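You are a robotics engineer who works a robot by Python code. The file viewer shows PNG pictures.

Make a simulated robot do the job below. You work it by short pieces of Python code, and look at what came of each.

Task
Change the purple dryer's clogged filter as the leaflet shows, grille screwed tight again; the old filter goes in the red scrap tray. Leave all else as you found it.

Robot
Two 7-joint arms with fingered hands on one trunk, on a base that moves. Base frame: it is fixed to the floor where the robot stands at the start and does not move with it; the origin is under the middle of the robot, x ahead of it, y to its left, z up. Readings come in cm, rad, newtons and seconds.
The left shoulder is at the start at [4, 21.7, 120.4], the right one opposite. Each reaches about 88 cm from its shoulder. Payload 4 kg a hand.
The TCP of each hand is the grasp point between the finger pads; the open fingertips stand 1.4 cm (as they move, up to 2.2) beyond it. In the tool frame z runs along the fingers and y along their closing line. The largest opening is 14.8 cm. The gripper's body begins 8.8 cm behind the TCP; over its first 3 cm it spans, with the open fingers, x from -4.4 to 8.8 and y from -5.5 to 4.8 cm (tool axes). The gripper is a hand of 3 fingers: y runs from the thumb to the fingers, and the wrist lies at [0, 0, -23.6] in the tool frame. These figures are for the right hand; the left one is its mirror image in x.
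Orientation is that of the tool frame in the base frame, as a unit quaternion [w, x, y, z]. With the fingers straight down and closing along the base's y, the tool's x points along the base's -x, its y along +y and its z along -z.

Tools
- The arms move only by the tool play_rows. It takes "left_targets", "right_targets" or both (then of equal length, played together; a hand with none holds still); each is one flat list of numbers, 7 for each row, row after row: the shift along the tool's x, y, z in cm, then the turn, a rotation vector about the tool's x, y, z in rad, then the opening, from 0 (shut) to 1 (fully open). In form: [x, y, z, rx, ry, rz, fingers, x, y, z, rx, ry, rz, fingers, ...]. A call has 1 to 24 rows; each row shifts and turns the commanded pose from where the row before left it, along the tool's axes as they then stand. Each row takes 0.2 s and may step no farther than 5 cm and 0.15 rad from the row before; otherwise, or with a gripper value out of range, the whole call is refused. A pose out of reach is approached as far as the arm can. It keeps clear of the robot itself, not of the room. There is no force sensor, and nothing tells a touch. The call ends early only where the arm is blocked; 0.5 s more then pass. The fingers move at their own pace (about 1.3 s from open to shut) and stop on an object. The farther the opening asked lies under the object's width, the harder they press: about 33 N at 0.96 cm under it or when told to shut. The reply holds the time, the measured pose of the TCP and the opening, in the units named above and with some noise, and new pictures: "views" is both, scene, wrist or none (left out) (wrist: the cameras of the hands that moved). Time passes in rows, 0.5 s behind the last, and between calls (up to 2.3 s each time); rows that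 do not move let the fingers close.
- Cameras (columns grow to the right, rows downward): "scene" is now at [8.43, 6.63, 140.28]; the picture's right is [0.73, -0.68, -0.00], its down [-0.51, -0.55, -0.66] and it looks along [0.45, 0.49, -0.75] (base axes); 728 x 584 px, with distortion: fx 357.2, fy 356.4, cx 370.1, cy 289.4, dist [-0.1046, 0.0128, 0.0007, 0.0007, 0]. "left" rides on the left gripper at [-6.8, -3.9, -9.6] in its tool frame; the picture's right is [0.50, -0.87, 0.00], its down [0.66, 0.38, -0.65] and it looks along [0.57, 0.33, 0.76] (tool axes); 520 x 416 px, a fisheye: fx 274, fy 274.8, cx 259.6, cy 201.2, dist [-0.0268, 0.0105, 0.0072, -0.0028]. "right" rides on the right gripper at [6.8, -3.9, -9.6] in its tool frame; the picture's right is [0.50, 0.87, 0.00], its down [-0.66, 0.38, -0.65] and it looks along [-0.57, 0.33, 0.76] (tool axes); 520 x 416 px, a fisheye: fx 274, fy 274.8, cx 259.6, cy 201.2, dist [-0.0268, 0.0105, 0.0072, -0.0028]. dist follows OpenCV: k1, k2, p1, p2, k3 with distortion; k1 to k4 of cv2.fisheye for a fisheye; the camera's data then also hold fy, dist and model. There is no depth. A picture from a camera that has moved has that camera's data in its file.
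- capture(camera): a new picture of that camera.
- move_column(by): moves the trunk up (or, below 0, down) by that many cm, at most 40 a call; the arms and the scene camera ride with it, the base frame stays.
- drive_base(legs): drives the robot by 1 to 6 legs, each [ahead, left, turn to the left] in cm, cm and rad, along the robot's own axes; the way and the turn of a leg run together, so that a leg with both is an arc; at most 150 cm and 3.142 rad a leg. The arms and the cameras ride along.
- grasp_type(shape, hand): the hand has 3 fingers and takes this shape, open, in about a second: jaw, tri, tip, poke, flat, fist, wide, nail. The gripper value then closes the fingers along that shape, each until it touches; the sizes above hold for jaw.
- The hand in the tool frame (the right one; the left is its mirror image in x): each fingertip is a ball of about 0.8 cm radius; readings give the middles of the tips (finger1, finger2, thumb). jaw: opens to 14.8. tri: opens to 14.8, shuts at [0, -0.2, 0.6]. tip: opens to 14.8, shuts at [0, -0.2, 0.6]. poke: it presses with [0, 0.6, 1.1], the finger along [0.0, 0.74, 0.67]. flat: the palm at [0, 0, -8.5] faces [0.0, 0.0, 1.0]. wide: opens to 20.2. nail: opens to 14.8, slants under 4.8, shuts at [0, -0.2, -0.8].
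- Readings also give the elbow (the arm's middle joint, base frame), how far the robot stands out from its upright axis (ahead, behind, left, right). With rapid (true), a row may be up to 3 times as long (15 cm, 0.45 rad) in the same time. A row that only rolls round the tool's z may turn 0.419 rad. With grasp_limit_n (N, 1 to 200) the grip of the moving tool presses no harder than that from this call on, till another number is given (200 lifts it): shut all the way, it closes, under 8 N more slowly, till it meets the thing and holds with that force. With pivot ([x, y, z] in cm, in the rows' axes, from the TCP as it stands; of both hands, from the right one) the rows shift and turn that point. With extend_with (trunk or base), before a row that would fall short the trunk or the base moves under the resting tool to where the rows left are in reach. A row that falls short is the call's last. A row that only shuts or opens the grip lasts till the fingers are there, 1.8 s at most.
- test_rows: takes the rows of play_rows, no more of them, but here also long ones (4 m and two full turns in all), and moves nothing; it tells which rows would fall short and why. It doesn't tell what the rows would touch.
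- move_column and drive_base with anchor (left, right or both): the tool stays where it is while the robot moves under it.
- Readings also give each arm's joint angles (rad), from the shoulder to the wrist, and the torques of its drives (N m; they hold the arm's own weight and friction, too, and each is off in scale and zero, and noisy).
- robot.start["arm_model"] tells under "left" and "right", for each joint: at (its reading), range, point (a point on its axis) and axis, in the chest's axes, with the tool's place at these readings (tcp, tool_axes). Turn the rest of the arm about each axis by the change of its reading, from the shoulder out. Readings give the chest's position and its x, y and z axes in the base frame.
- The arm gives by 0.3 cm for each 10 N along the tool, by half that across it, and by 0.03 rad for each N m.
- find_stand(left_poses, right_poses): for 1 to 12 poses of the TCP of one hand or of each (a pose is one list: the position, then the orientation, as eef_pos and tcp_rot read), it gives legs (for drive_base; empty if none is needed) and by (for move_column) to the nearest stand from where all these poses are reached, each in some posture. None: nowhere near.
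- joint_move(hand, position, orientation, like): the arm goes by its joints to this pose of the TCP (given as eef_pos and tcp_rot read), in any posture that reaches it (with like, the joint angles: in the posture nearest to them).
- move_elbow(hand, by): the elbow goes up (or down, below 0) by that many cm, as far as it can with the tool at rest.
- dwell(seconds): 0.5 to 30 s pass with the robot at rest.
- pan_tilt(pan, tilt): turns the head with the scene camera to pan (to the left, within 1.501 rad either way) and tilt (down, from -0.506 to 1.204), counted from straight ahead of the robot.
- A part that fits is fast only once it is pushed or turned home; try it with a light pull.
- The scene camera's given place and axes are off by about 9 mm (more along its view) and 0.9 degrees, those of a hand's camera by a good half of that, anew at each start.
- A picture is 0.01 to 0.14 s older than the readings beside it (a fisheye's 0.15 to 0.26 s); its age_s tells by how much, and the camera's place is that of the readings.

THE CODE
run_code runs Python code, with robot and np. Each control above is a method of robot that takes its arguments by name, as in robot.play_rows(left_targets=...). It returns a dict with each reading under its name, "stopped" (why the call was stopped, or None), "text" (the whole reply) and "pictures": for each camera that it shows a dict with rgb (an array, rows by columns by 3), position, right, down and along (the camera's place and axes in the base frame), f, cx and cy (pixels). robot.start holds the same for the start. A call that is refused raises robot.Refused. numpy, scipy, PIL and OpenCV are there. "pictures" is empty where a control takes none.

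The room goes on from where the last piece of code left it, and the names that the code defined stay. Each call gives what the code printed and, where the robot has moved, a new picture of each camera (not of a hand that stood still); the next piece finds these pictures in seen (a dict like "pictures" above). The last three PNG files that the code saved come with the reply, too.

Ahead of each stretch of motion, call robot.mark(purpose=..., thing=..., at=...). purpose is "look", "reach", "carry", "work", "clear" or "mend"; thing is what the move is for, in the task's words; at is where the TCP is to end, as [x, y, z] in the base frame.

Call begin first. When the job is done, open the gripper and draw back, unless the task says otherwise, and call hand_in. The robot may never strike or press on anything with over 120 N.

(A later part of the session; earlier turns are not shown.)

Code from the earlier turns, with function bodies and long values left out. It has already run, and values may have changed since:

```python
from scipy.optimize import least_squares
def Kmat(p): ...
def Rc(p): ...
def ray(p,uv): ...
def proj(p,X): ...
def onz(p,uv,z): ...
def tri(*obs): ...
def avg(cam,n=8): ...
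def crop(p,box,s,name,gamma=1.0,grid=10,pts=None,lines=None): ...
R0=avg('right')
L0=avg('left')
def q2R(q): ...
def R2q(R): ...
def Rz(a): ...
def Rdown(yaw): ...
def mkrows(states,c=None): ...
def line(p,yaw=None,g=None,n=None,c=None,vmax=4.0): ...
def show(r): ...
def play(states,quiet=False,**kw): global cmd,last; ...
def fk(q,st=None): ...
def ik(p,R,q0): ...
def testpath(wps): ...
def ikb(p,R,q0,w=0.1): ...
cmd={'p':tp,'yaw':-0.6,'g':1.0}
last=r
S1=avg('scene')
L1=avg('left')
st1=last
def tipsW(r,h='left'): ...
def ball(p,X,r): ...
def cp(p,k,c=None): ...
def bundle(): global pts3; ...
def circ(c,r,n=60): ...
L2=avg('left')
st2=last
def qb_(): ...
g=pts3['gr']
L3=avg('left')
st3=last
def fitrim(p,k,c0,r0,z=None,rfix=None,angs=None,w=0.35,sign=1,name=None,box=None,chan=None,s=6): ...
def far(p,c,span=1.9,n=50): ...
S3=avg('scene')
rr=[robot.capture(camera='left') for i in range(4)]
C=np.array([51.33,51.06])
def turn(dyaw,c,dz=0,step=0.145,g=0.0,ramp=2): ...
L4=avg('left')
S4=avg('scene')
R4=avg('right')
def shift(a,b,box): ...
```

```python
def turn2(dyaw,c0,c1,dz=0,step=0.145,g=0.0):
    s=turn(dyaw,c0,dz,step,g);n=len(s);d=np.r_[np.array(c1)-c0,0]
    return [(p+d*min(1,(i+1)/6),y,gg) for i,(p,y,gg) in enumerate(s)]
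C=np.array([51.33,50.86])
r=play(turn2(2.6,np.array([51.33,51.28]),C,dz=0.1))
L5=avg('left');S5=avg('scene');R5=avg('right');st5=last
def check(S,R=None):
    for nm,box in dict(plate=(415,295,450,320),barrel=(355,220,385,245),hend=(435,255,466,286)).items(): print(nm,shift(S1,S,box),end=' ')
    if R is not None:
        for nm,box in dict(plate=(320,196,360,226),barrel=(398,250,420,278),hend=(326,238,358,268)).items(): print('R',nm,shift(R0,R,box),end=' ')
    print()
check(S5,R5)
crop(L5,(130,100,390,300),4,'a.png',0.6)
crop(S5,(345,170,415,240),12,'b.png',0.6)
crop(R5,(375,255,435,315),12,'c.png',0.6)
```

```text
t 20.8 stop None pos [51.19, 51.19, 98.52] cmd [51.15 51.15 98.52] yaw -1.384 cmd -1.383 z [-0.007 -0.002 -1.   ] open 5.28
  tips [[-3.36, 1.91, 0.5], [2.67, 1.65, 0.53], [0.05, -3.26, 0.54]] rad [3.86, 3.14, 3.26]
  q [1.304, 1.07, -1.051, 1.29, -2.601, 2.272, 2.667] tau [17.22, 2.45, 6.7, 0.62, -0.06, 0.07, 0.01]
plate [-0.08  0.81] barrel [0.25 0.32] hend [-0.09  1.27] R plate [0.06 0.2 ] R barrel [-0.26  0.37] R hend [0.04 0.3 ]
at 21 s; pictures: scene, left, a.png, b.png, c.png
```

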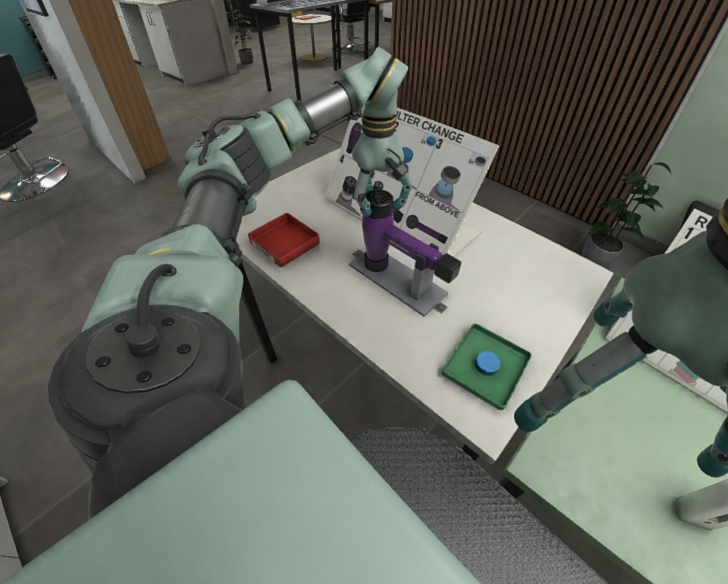

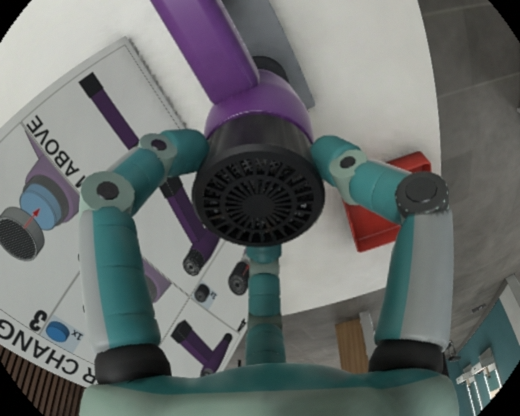

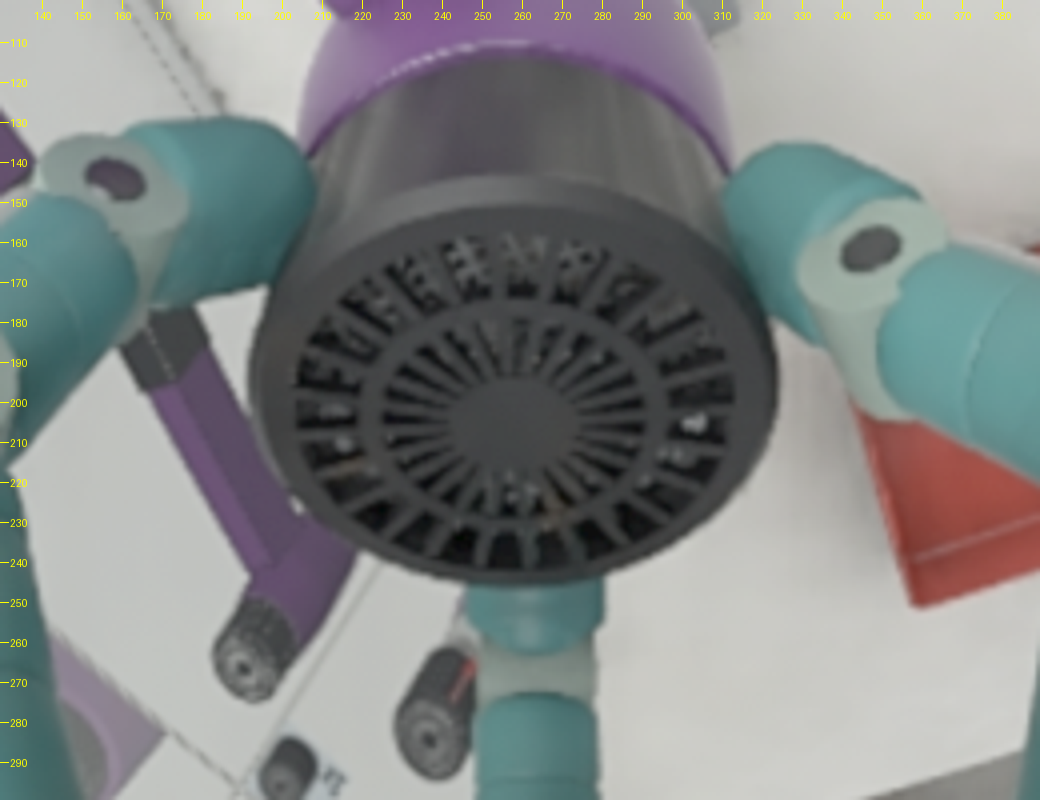

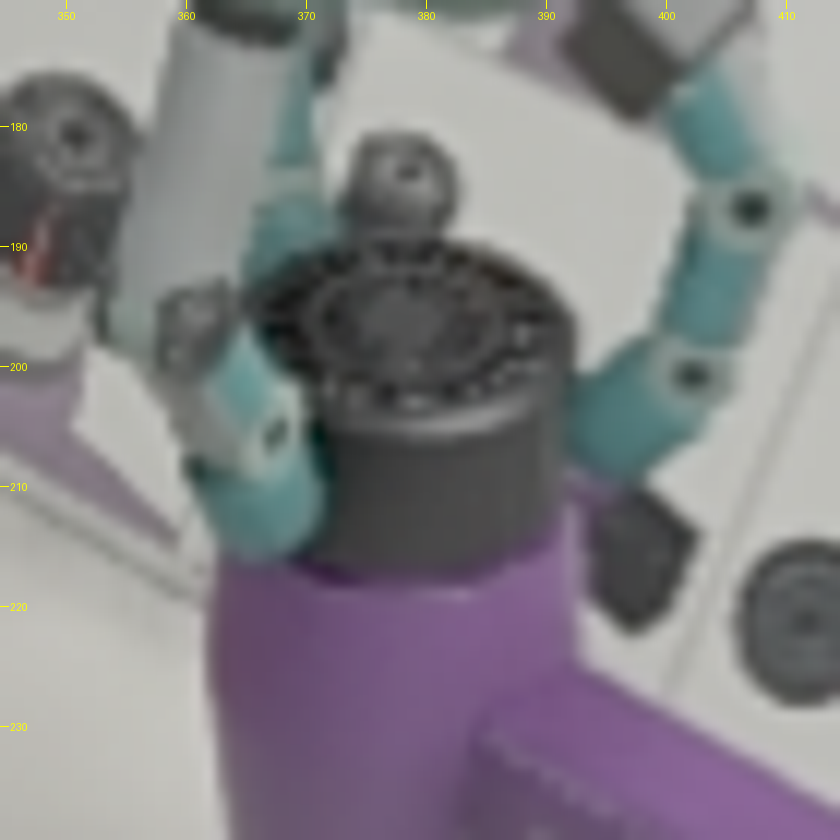

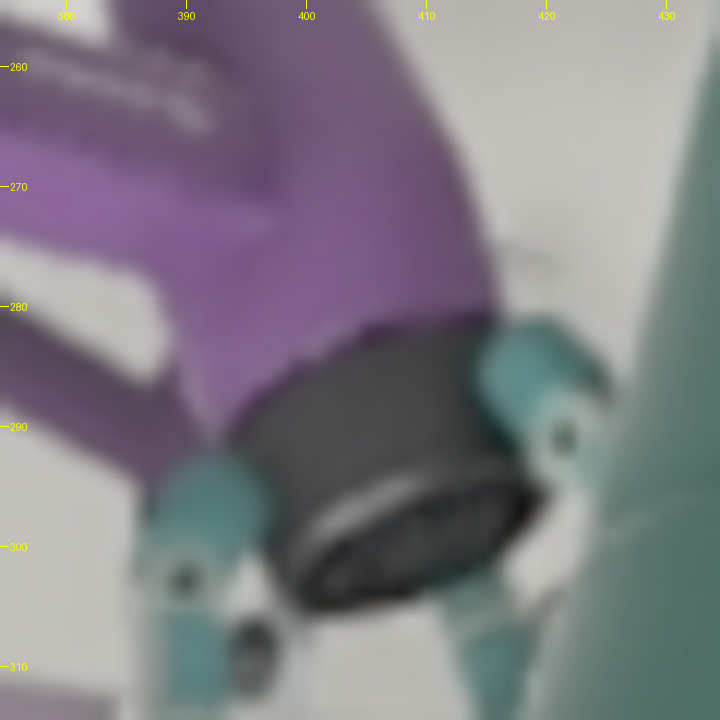

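```python
r=play(line(cmd['p']+[0,0,0.5],n=3))
L6=avg('left');S6=avg('scene');R6=avg('right')
check(S6,R6)
crop(L6,(130,70,390,270),4,'a.png',0.6)
crop(S6,(345,170,415,240),12,'b.png',0.6)
crop(R6,(375,255,435,315),12,'c.png',0.6)
```

```text
t 22.0 stop None pos [51.19, 51.14, 99.12] cmd [51.15 51.15 99.02] yaw -1.385 cmd -1.383 z [-0.007 -0.002 -1.   ] open 5.29
  tips [[-3.36, 1.91, 0.5], [2.8, 1.59, 0.47], [0.05, -3.26, 0.54]] rad [3.86, 3.22, 3.26]
  q [1.319, 1.07, -1.059, 1.292, -2.604, 2.286, 2.66] tau [18.84, 3.46, 7.35, 0.68, -0.12, -0.13, 0.03]
plate [-0.22  0.87] barrel [0.14 0.09] hend [0.13 0.04] R plate [0.08 0.19] R barrel [-0.16  0.51] R hend [0.35 1.68]
at 22 s; pictures: scene, left, a.png, b.png, c.png
```

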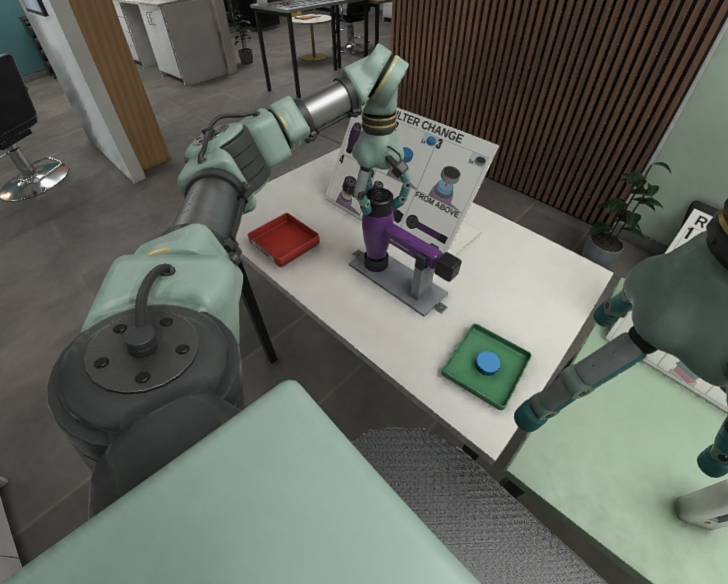

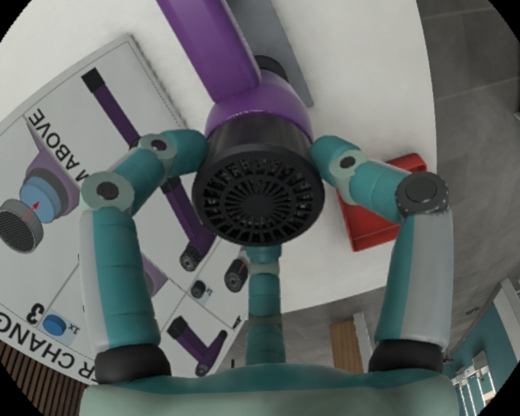

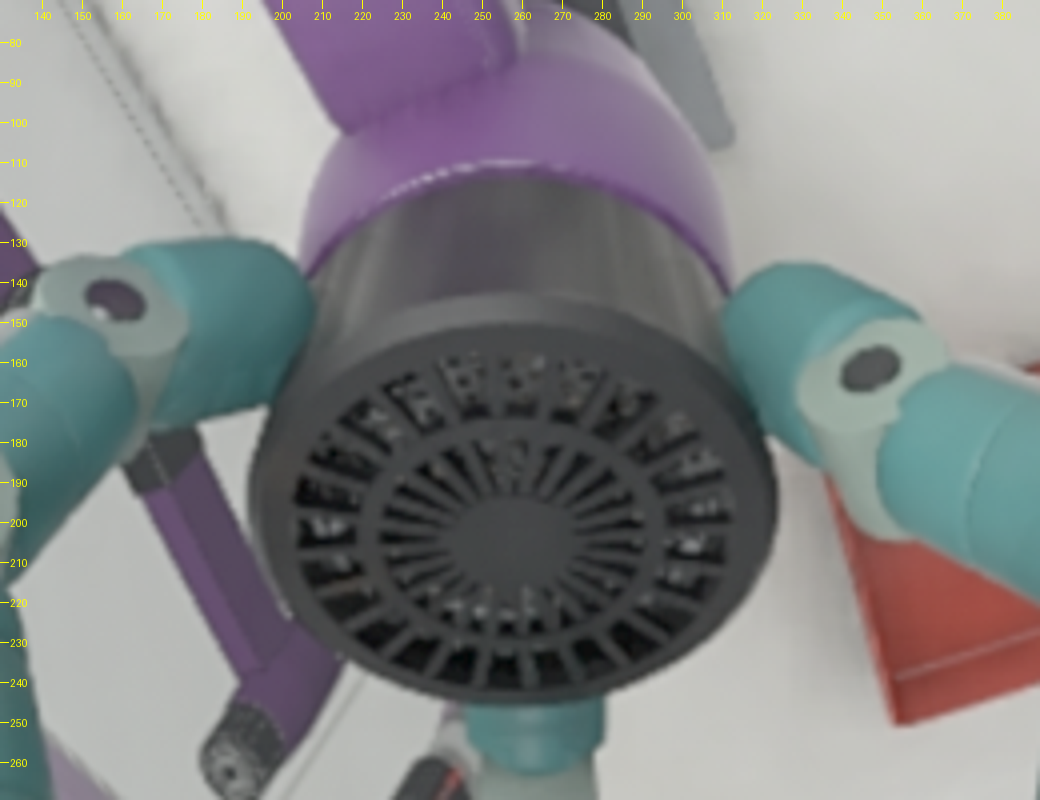

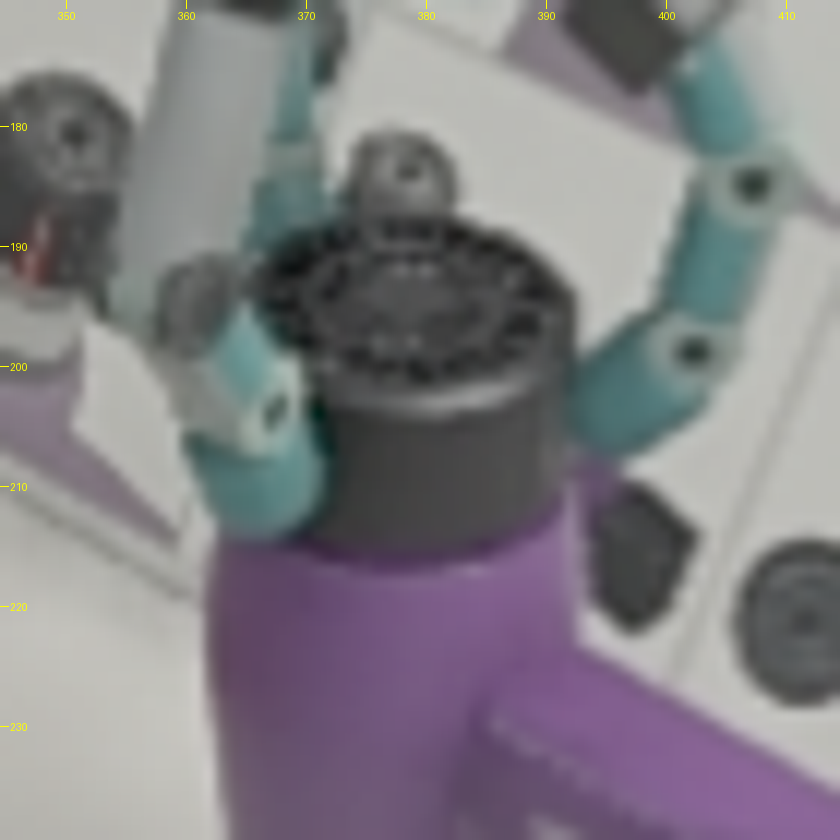

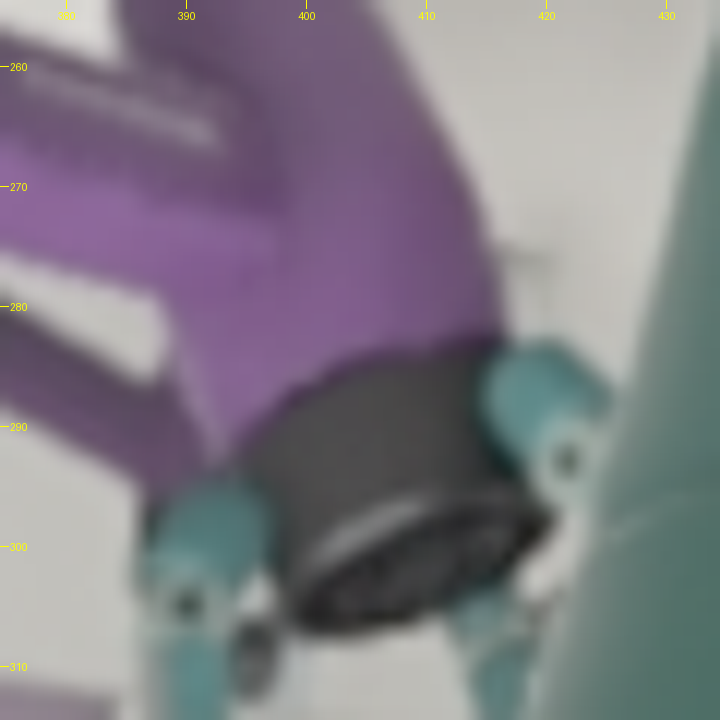

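```python
def roll(dyaw,g,step=0.4,c=None):
    c=c or cmd
    n=int(np.ceil(abs(dyaw)/step))+1;w=np.ones(n);w[0]=w[-1]=0.5;s=np.cumsum(w)/w.sum()
    return [(c['p'].copy(),c['yaw']+dyaw*k,g) for k in s]
def end(s): return {'p':np.array(s[-1][0],float),'yaw':s[-1][1],'g':s[-1][2]}
s=line(cmd['p']-[0,0,0.52],n=2)
s+=[(s[-1][0],s[-1][1],0.52)]
s+=line((C[0],C[1],98.5),cmd['yaw']-0.12,0.52,n=1,c=end(s))
s+=roll(-5.5,0.52,c=end(s))
r=play(s)
L7=avg('left');S7=avg('scene');R7=avg('right');check(S7,R7)
print(fitrim(L7,'L',g,2.9,angs=far(L7,g,1.6),w=0.5,rfix=2.9,name='a.png'))
```

```text
t 27.2 stop None pos [51.43, 50.86, 98.76] cmd [51.33 50.86 98.5 ] yaw -0.721 cmd -0.720 z [-0.001  0.003 -1.   ] open 7.65
  tips [[-3.99, 2.27, 0.63], [4.0, 2.25, 0.65], [0.01, -4.56, 0.56]] rad [4.59, 4.59, 4.56]
  q [1.775, 1.093, -1.827, 1.292, -2.047, 1.847, -2.691] tau [15.56, -2.35, 5.43, -0.38, 0.19, 0.15, -0.1]
plate [-0.08  0.7 ] barrel [0.06 0.59] hend [-0.2   1.16] R plate [0.06 0.22] R barrel [-0.11  0.25] R hend [0.08 0.35] 
(array([51.005, 50.974, 99.452]), np.float64(0.014))
at 27 s; pictures: scene, left, a.png
```

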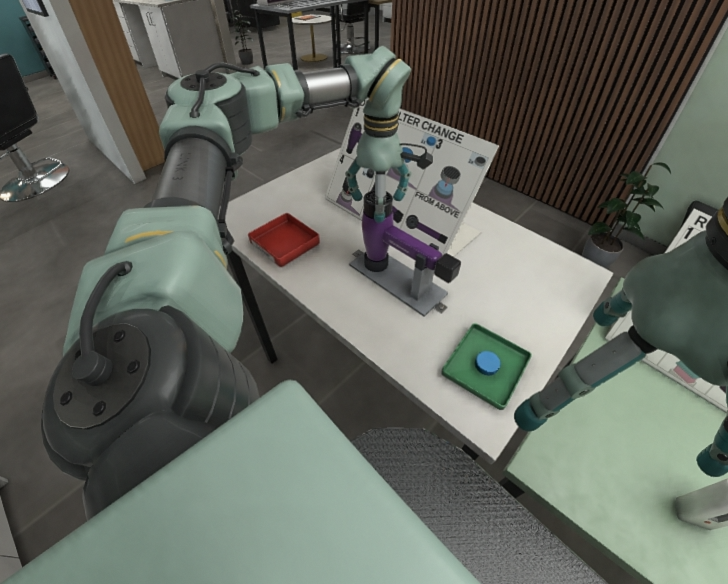

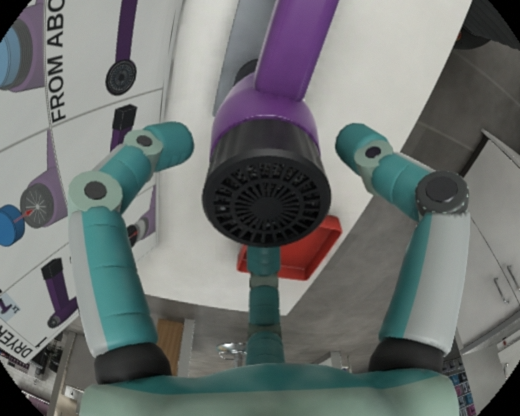

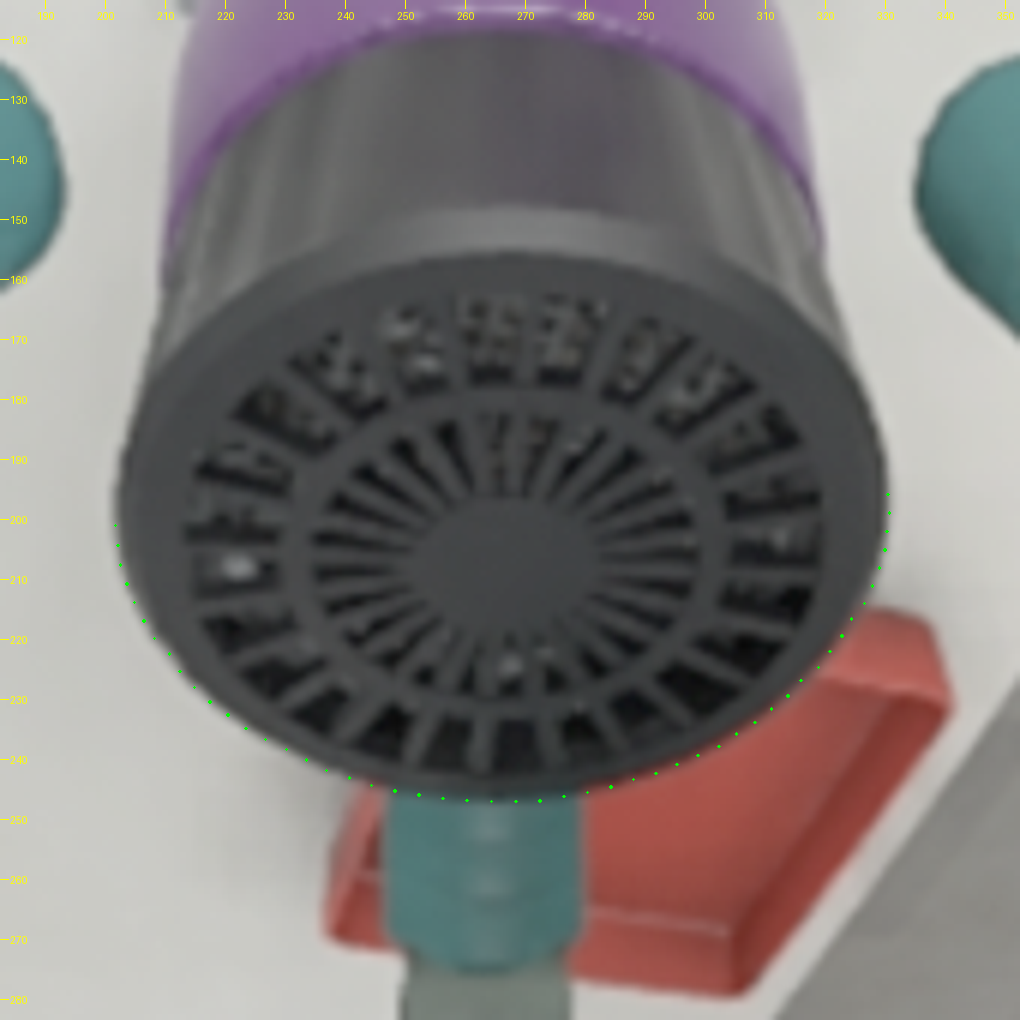

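```python
r=play([(cmd['p'].copy(),cmd['yaw'],0.0)],grasp_limit_n=30)
def screw(dyaw,dz,g=0.0,step=0.28):
    out=[];p=cmd['p'].copy();y=cmd['yaw'];sg=np.sign(dyaw)
    k=max(1,int(round(abs(dyaw)/1.8)));per=abs(dyaw)/k
    for i in range(k):
        y+=sg*0.14;p=p+[0,0,dz/k];out.append((p.copy(),y,g))
        n=int(np.ceil((per-0.14)/step))
        for j in range(n): y+=sg*(per-0.14)/n;out.append((p.copy(),y,g))
    return out
r=play(screw(5.5,0.27))
L8=avg('left');S8=avg('scene');R8=avg('right');check(S8,R8)
crop(L8,(130,70,390,270),4,'a.png',0.6)
crop(S8,(345,170,415,240),12,'b.png',0.6)
crop(R8,(375,255,435,315),12,'c.png',0.6)
```

```text
t 28.9 stop None pos [51.37, 50.76, 98.72] cmd [51.33 50.86 98.5 ] yaw -0.719 cmd -0.720 z [-0.002  0.001 -1.   ] open 5.34
  tips [[-3.02, 1.67, 0.45], [3.05, 1.64, 0.46], [-0.02, -3.27, 0.49]] rad [3.45, 3.46, 3.27]
  q [1.773, 1.091, -1.827, 1.288, -2.046, 1.847, -2.693] tau [15.59, -2.69, 5.84, -1.23, -0.27, -0.25, -0.07]
t 34.3 stop None pos [51.49, 50.82, 99.02] cmd [51.33 50.86 98.77] yaw -1.506 cmd -1.503 z [-0.003 -0.003 -1.   ] open 5.37
  tips [[-3.02, 1.67, 0.45], [3.07, 1.79, 0.49], [-0.02, -3.27, 0.49]] rad [3.45, 3.55, 3.27]
  q [1.344, 1.07, -1.107, 1.288, -2.562, 2.25, 2.573] tau [15.45, 2.94, 6.0, 0.64, -0.08, -0.07, 0.04]
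plate [-0.13  0.7 ] barrel [0.38 0.01] hend [-0.11  1.41] R plate [0.09 0.15] R barrel [-0.27  0.87] R hend [0.16 0.2 ]
at 34 s; pictures: scene, left, a.png, b.png, c.png
```

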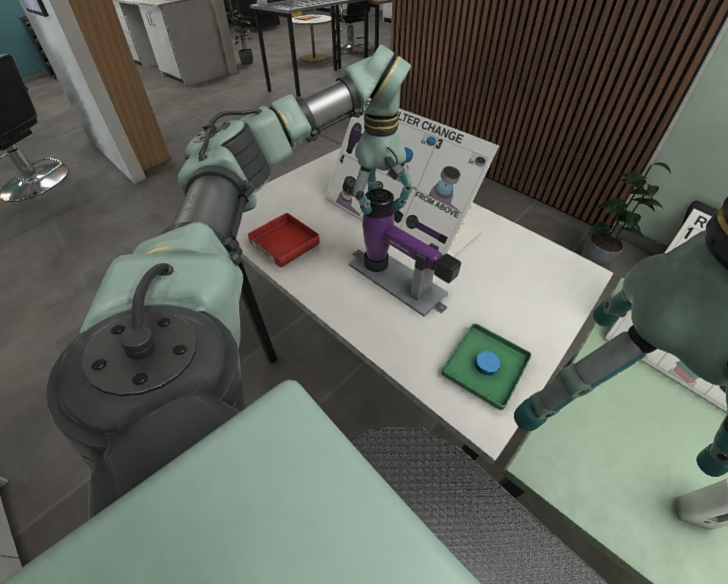

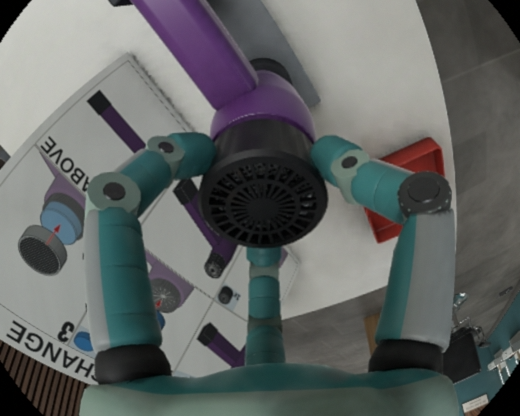

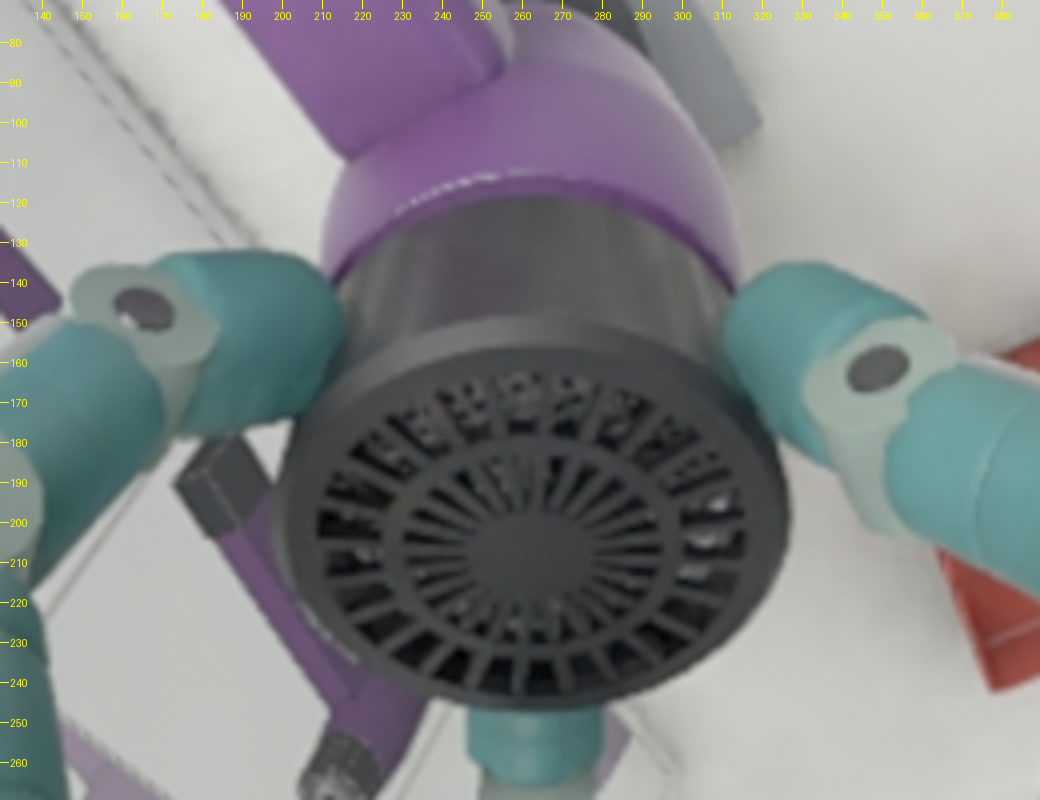

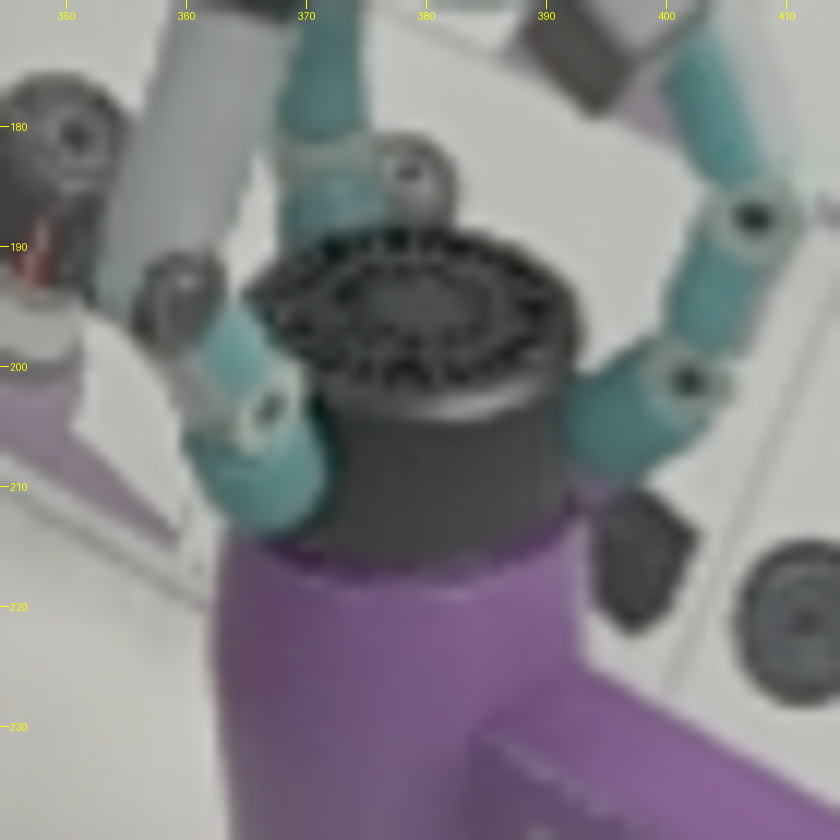

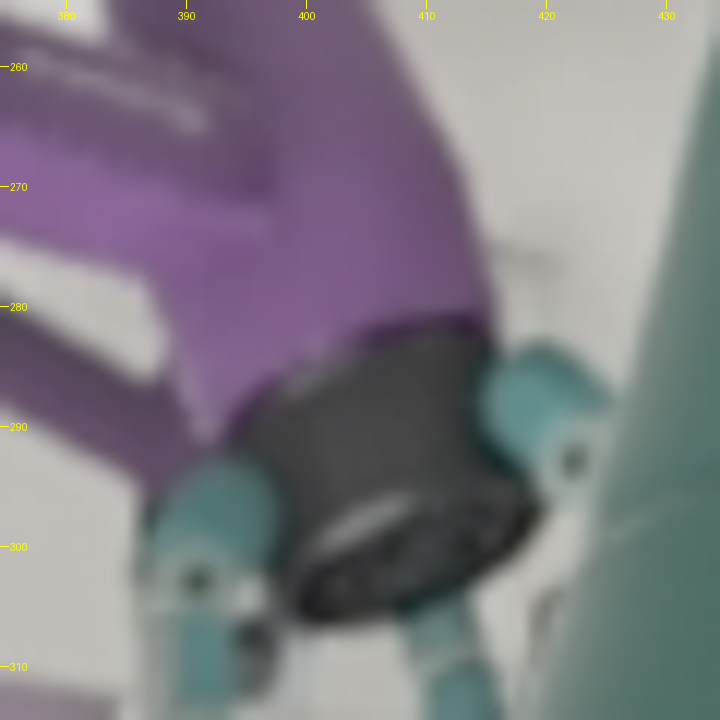

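```python
r=play(line(cmd['p']+[0,0,0.5],n=3))
L9=avg('left');S9=avg('scene');R9=avg('right')
check(S9,R9)
crop(L9,(130,70,390,270),4,'a.png',0.6)
crop(S9,(345,170,415,240),12,'b.png',0.6)
crop(R9,(375,255,435,315),12,'c.png',0.6)
```

```text
t 35.2 stop None pos [51.42, 50.86, 99.4] cmd [51.33 50.86 99.27] yaw -1.507 cmd -1.503 z [-0.006 -0.    -1.   ] open 5.37
  tips [[-3.0, 1.7, 0.61], [3.07, 1.79, 0.49], [-0.02, -3.27, 0.49]] rad [3.45, 3.55, 3.27]
  q [1.356, 1.072, -1.112, 1.29, -2.564, 2.26, 2.566] tau [19.43, 2.76, 7.23, 0.83, -0.16, -0.04, -0.07]
plate [-0.24  0.9 ] barrel [0.14 0.1 ] hend [-0.31  0.5 ] R plate [0.04 0.24] R barrel [-0.36  0.48] R hend [0.46 0.79]
at 35 s; pictures: scene, left, a.png, b.png, c.png
```

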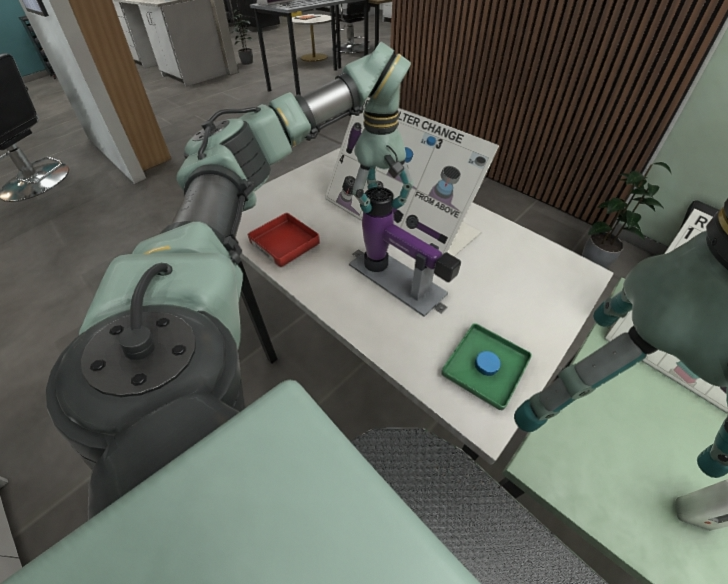

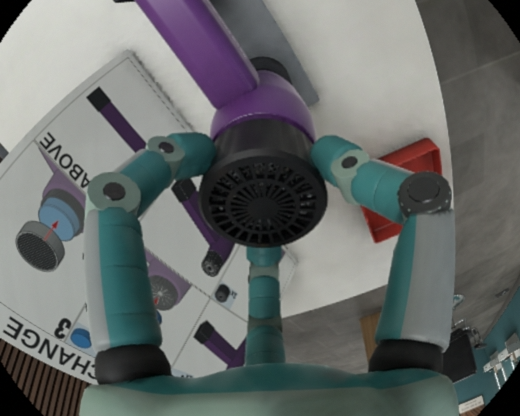

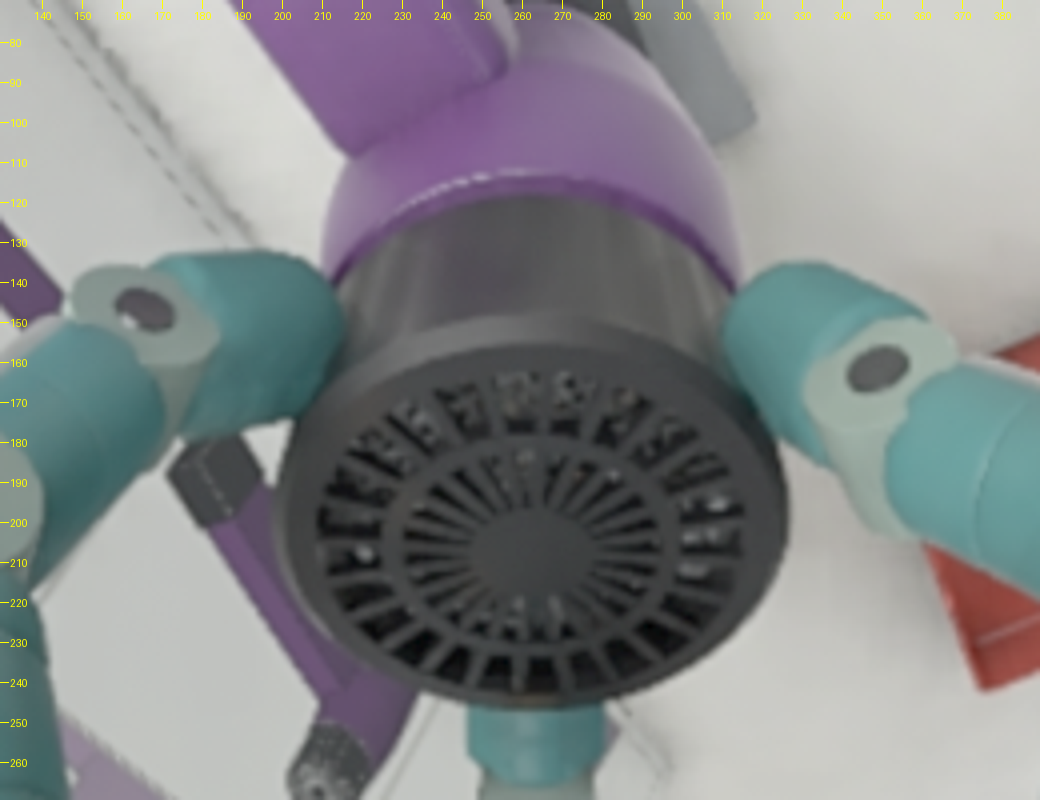

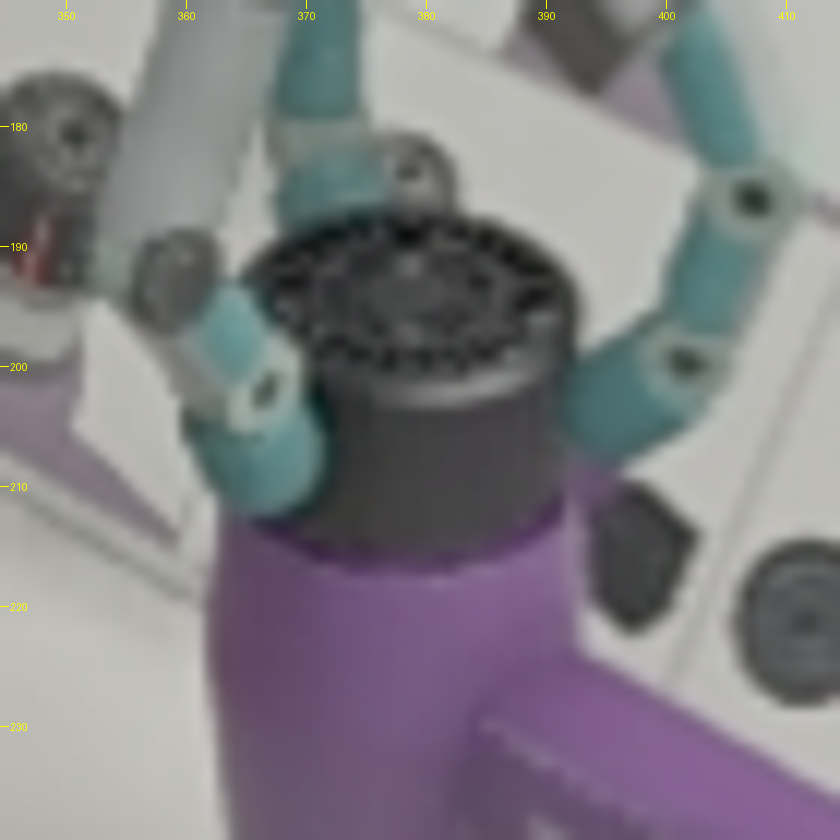

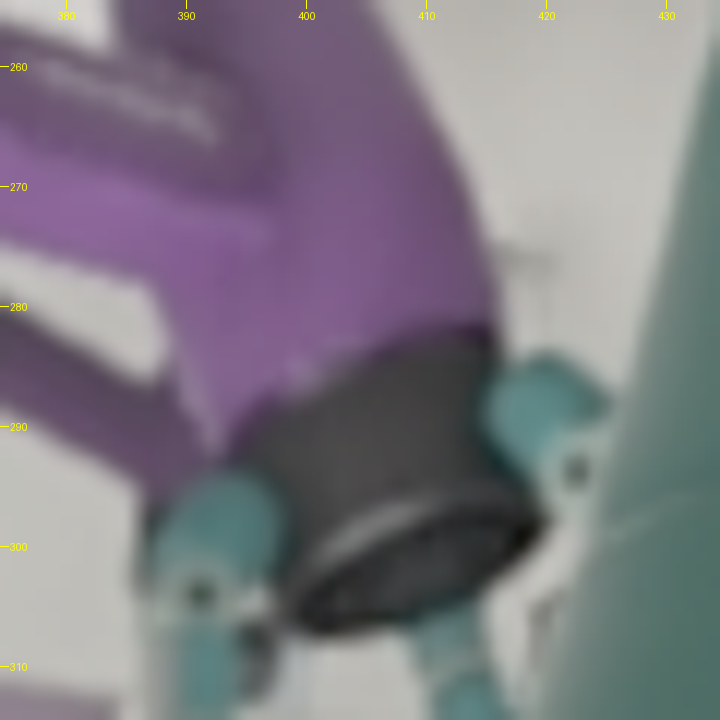

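```python
s=line(cmd['p']-[0,0,0.55],n=2)
s+=[(s[-1][0],s[-1][1],0.52)]
s+=roll(-5.55,0.52,c=end(s))
s+=[(s[-1][0],s[-1][1],0.0)]
r=play(s,grasp_limit_n=30)
assert not r['stopped']
r=play(screw(5.55,0.27))
L10=avg('left');S10=avg('scene');R10=avg('right');check(S10,R10)
crop(L10,(130,70,390,270),4,'a.png',0.6)
crop(S10,(345,170,415,240),12,'b.png',0.6)
crop(R10,(375,255,435,315),12,'c.png',0.6)
```

```text
t 41.6 stop None pos [51.3, 50.91, 98.79] cmd [51.33 50.86 98.72] yaw -0.764 cmd -0.770 z [-0.004 -0.    -1.   ] open 5.55
  tips [[-3.05, 1.69, 0.44], [3.05, 1.66, 0.47], [-0.02, -3.27, 0.49]] rad [3.49, 3.47, 3.27]
  q [1.789, 1.093, -1.845, 1.295, -2.037, 1.841, -2.731] tau [16.31, -2.64, 6.58, -0.66, -0.12, -0.18, 0.04]
t 46.9 stop None pos [51.4, 50.87, 99.27] cmd [51.33 50.86 98.99] yaw -1.507 cmd -1.503 z [-0.001 -0.004 -1.   ] open 5.58
  tips [[-3.05, 1.69, 0.44], [2.99, 1.85, 0.55], [-0.02, -3.27, 0.49]] rad [3.49, 3.52, 3.27]
  q [1.36, 1.073, -1.122, 1.286, -2.548, 2.246, 2.576] tau [15.41, 1.32, 5.79, 0.46, -0.03, -0.05, 0.03]
plate [-0.12  0.77] barrel [0.26 0.07] hend [0.05 1.31] R plate [0.06 0.19] R barrel [-0.35  0.49] R hend [-0.03  0.3 ]
at 47 s; pictures: scene, a.png, b.png, c.png
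```

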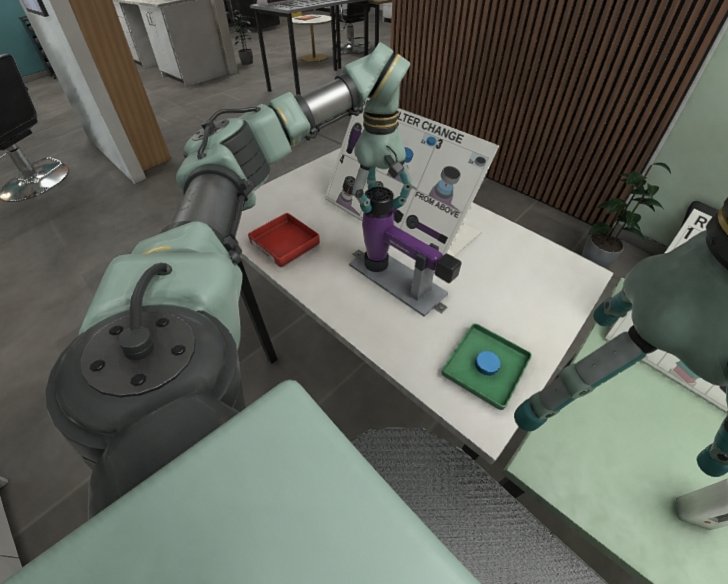

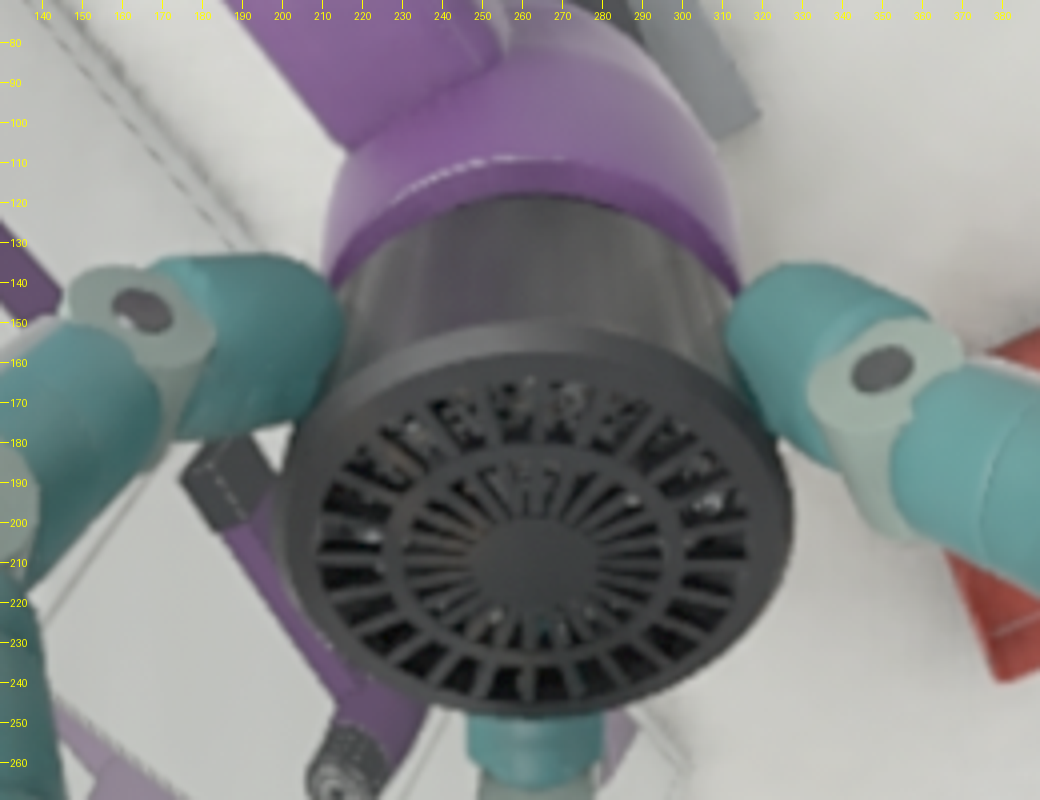

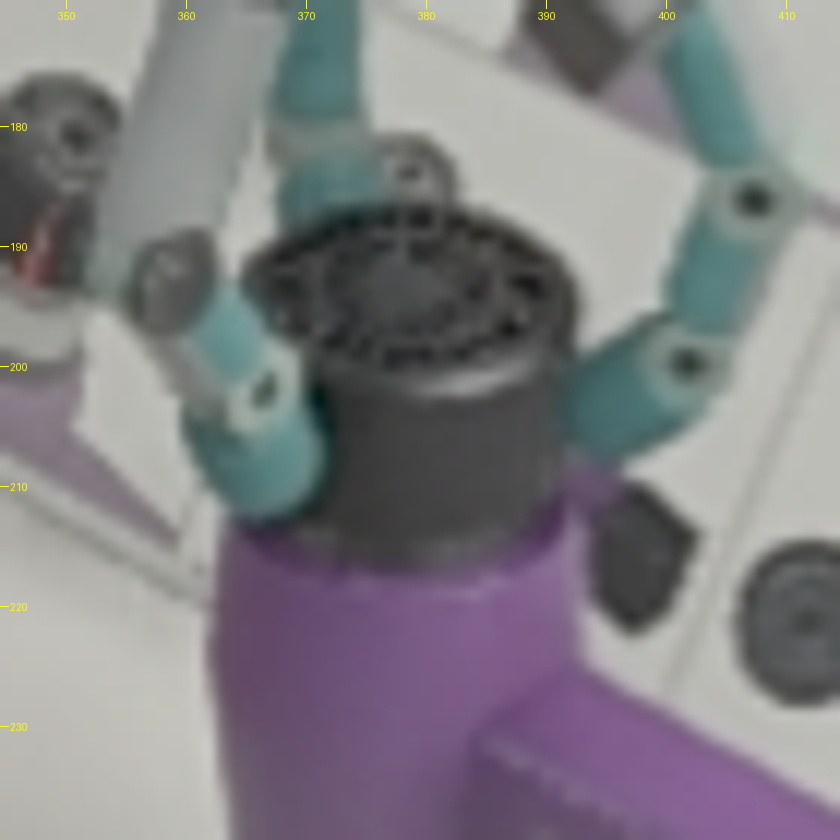

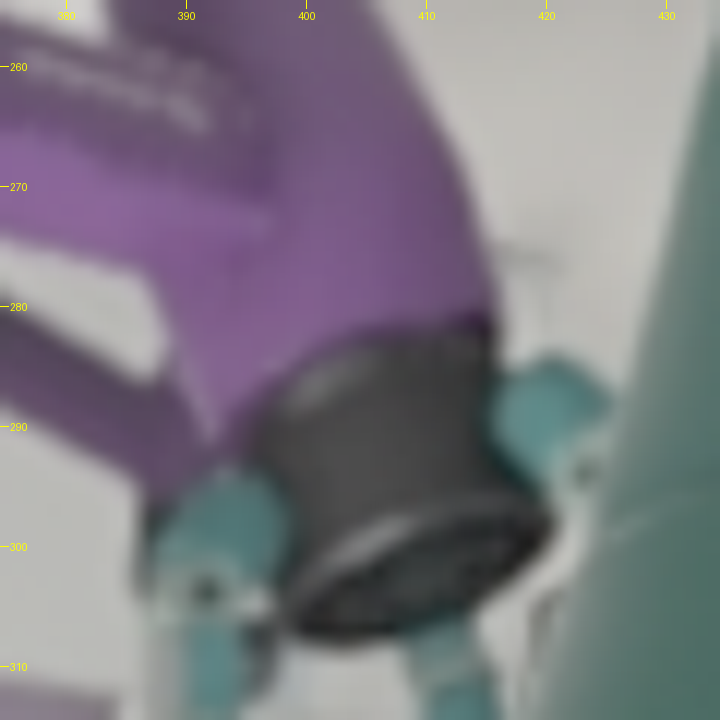

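```python
zfree=cmd['p'][2]
r=play(line(cmd['p']+[0,0,0.6],n=3))
L11=avg('left');S11=avg('scene');R11=avg('right')
check(S11,R11)
crop(L11,(130,70,390,270),4,'a.png',0.6)
crop(S11,(345,170,415,240),12,'b.png',0.6)
crop(R11,(375,255,435,315),12,'c.png',0.6)
```

```text
t 48.1 stop None pos [51.48, 50.7, 99.83] cmd [51.33 50.86 99.59] yaw -1.509 cmd -1.503 z [-0.001 -0.004 -1.   ] open 5.58
  tips [[-3.05, 1.69, 0.44], [2.99, 1.85, 0.55], [-0.02, -3.27, 0.49]] rad [3.49, 3.52, 3.27]
  q [1.377, 1.073, -1.129, 1.288, -2.552, 2.26, 2.567] tau [16.2, 1.51, 5.36, 0.57, 0.04, 0.11, -0.02]
plate [-0.09  0.72] barrel [0.17 0.26] hend [0.02 1.34] R plate [0.06 0.24] R barrel [-0.23  0.28] R hend [-0.02  0.3 ]
at 48 s; pictures: scene, left, a.png, b.png, c.png
```

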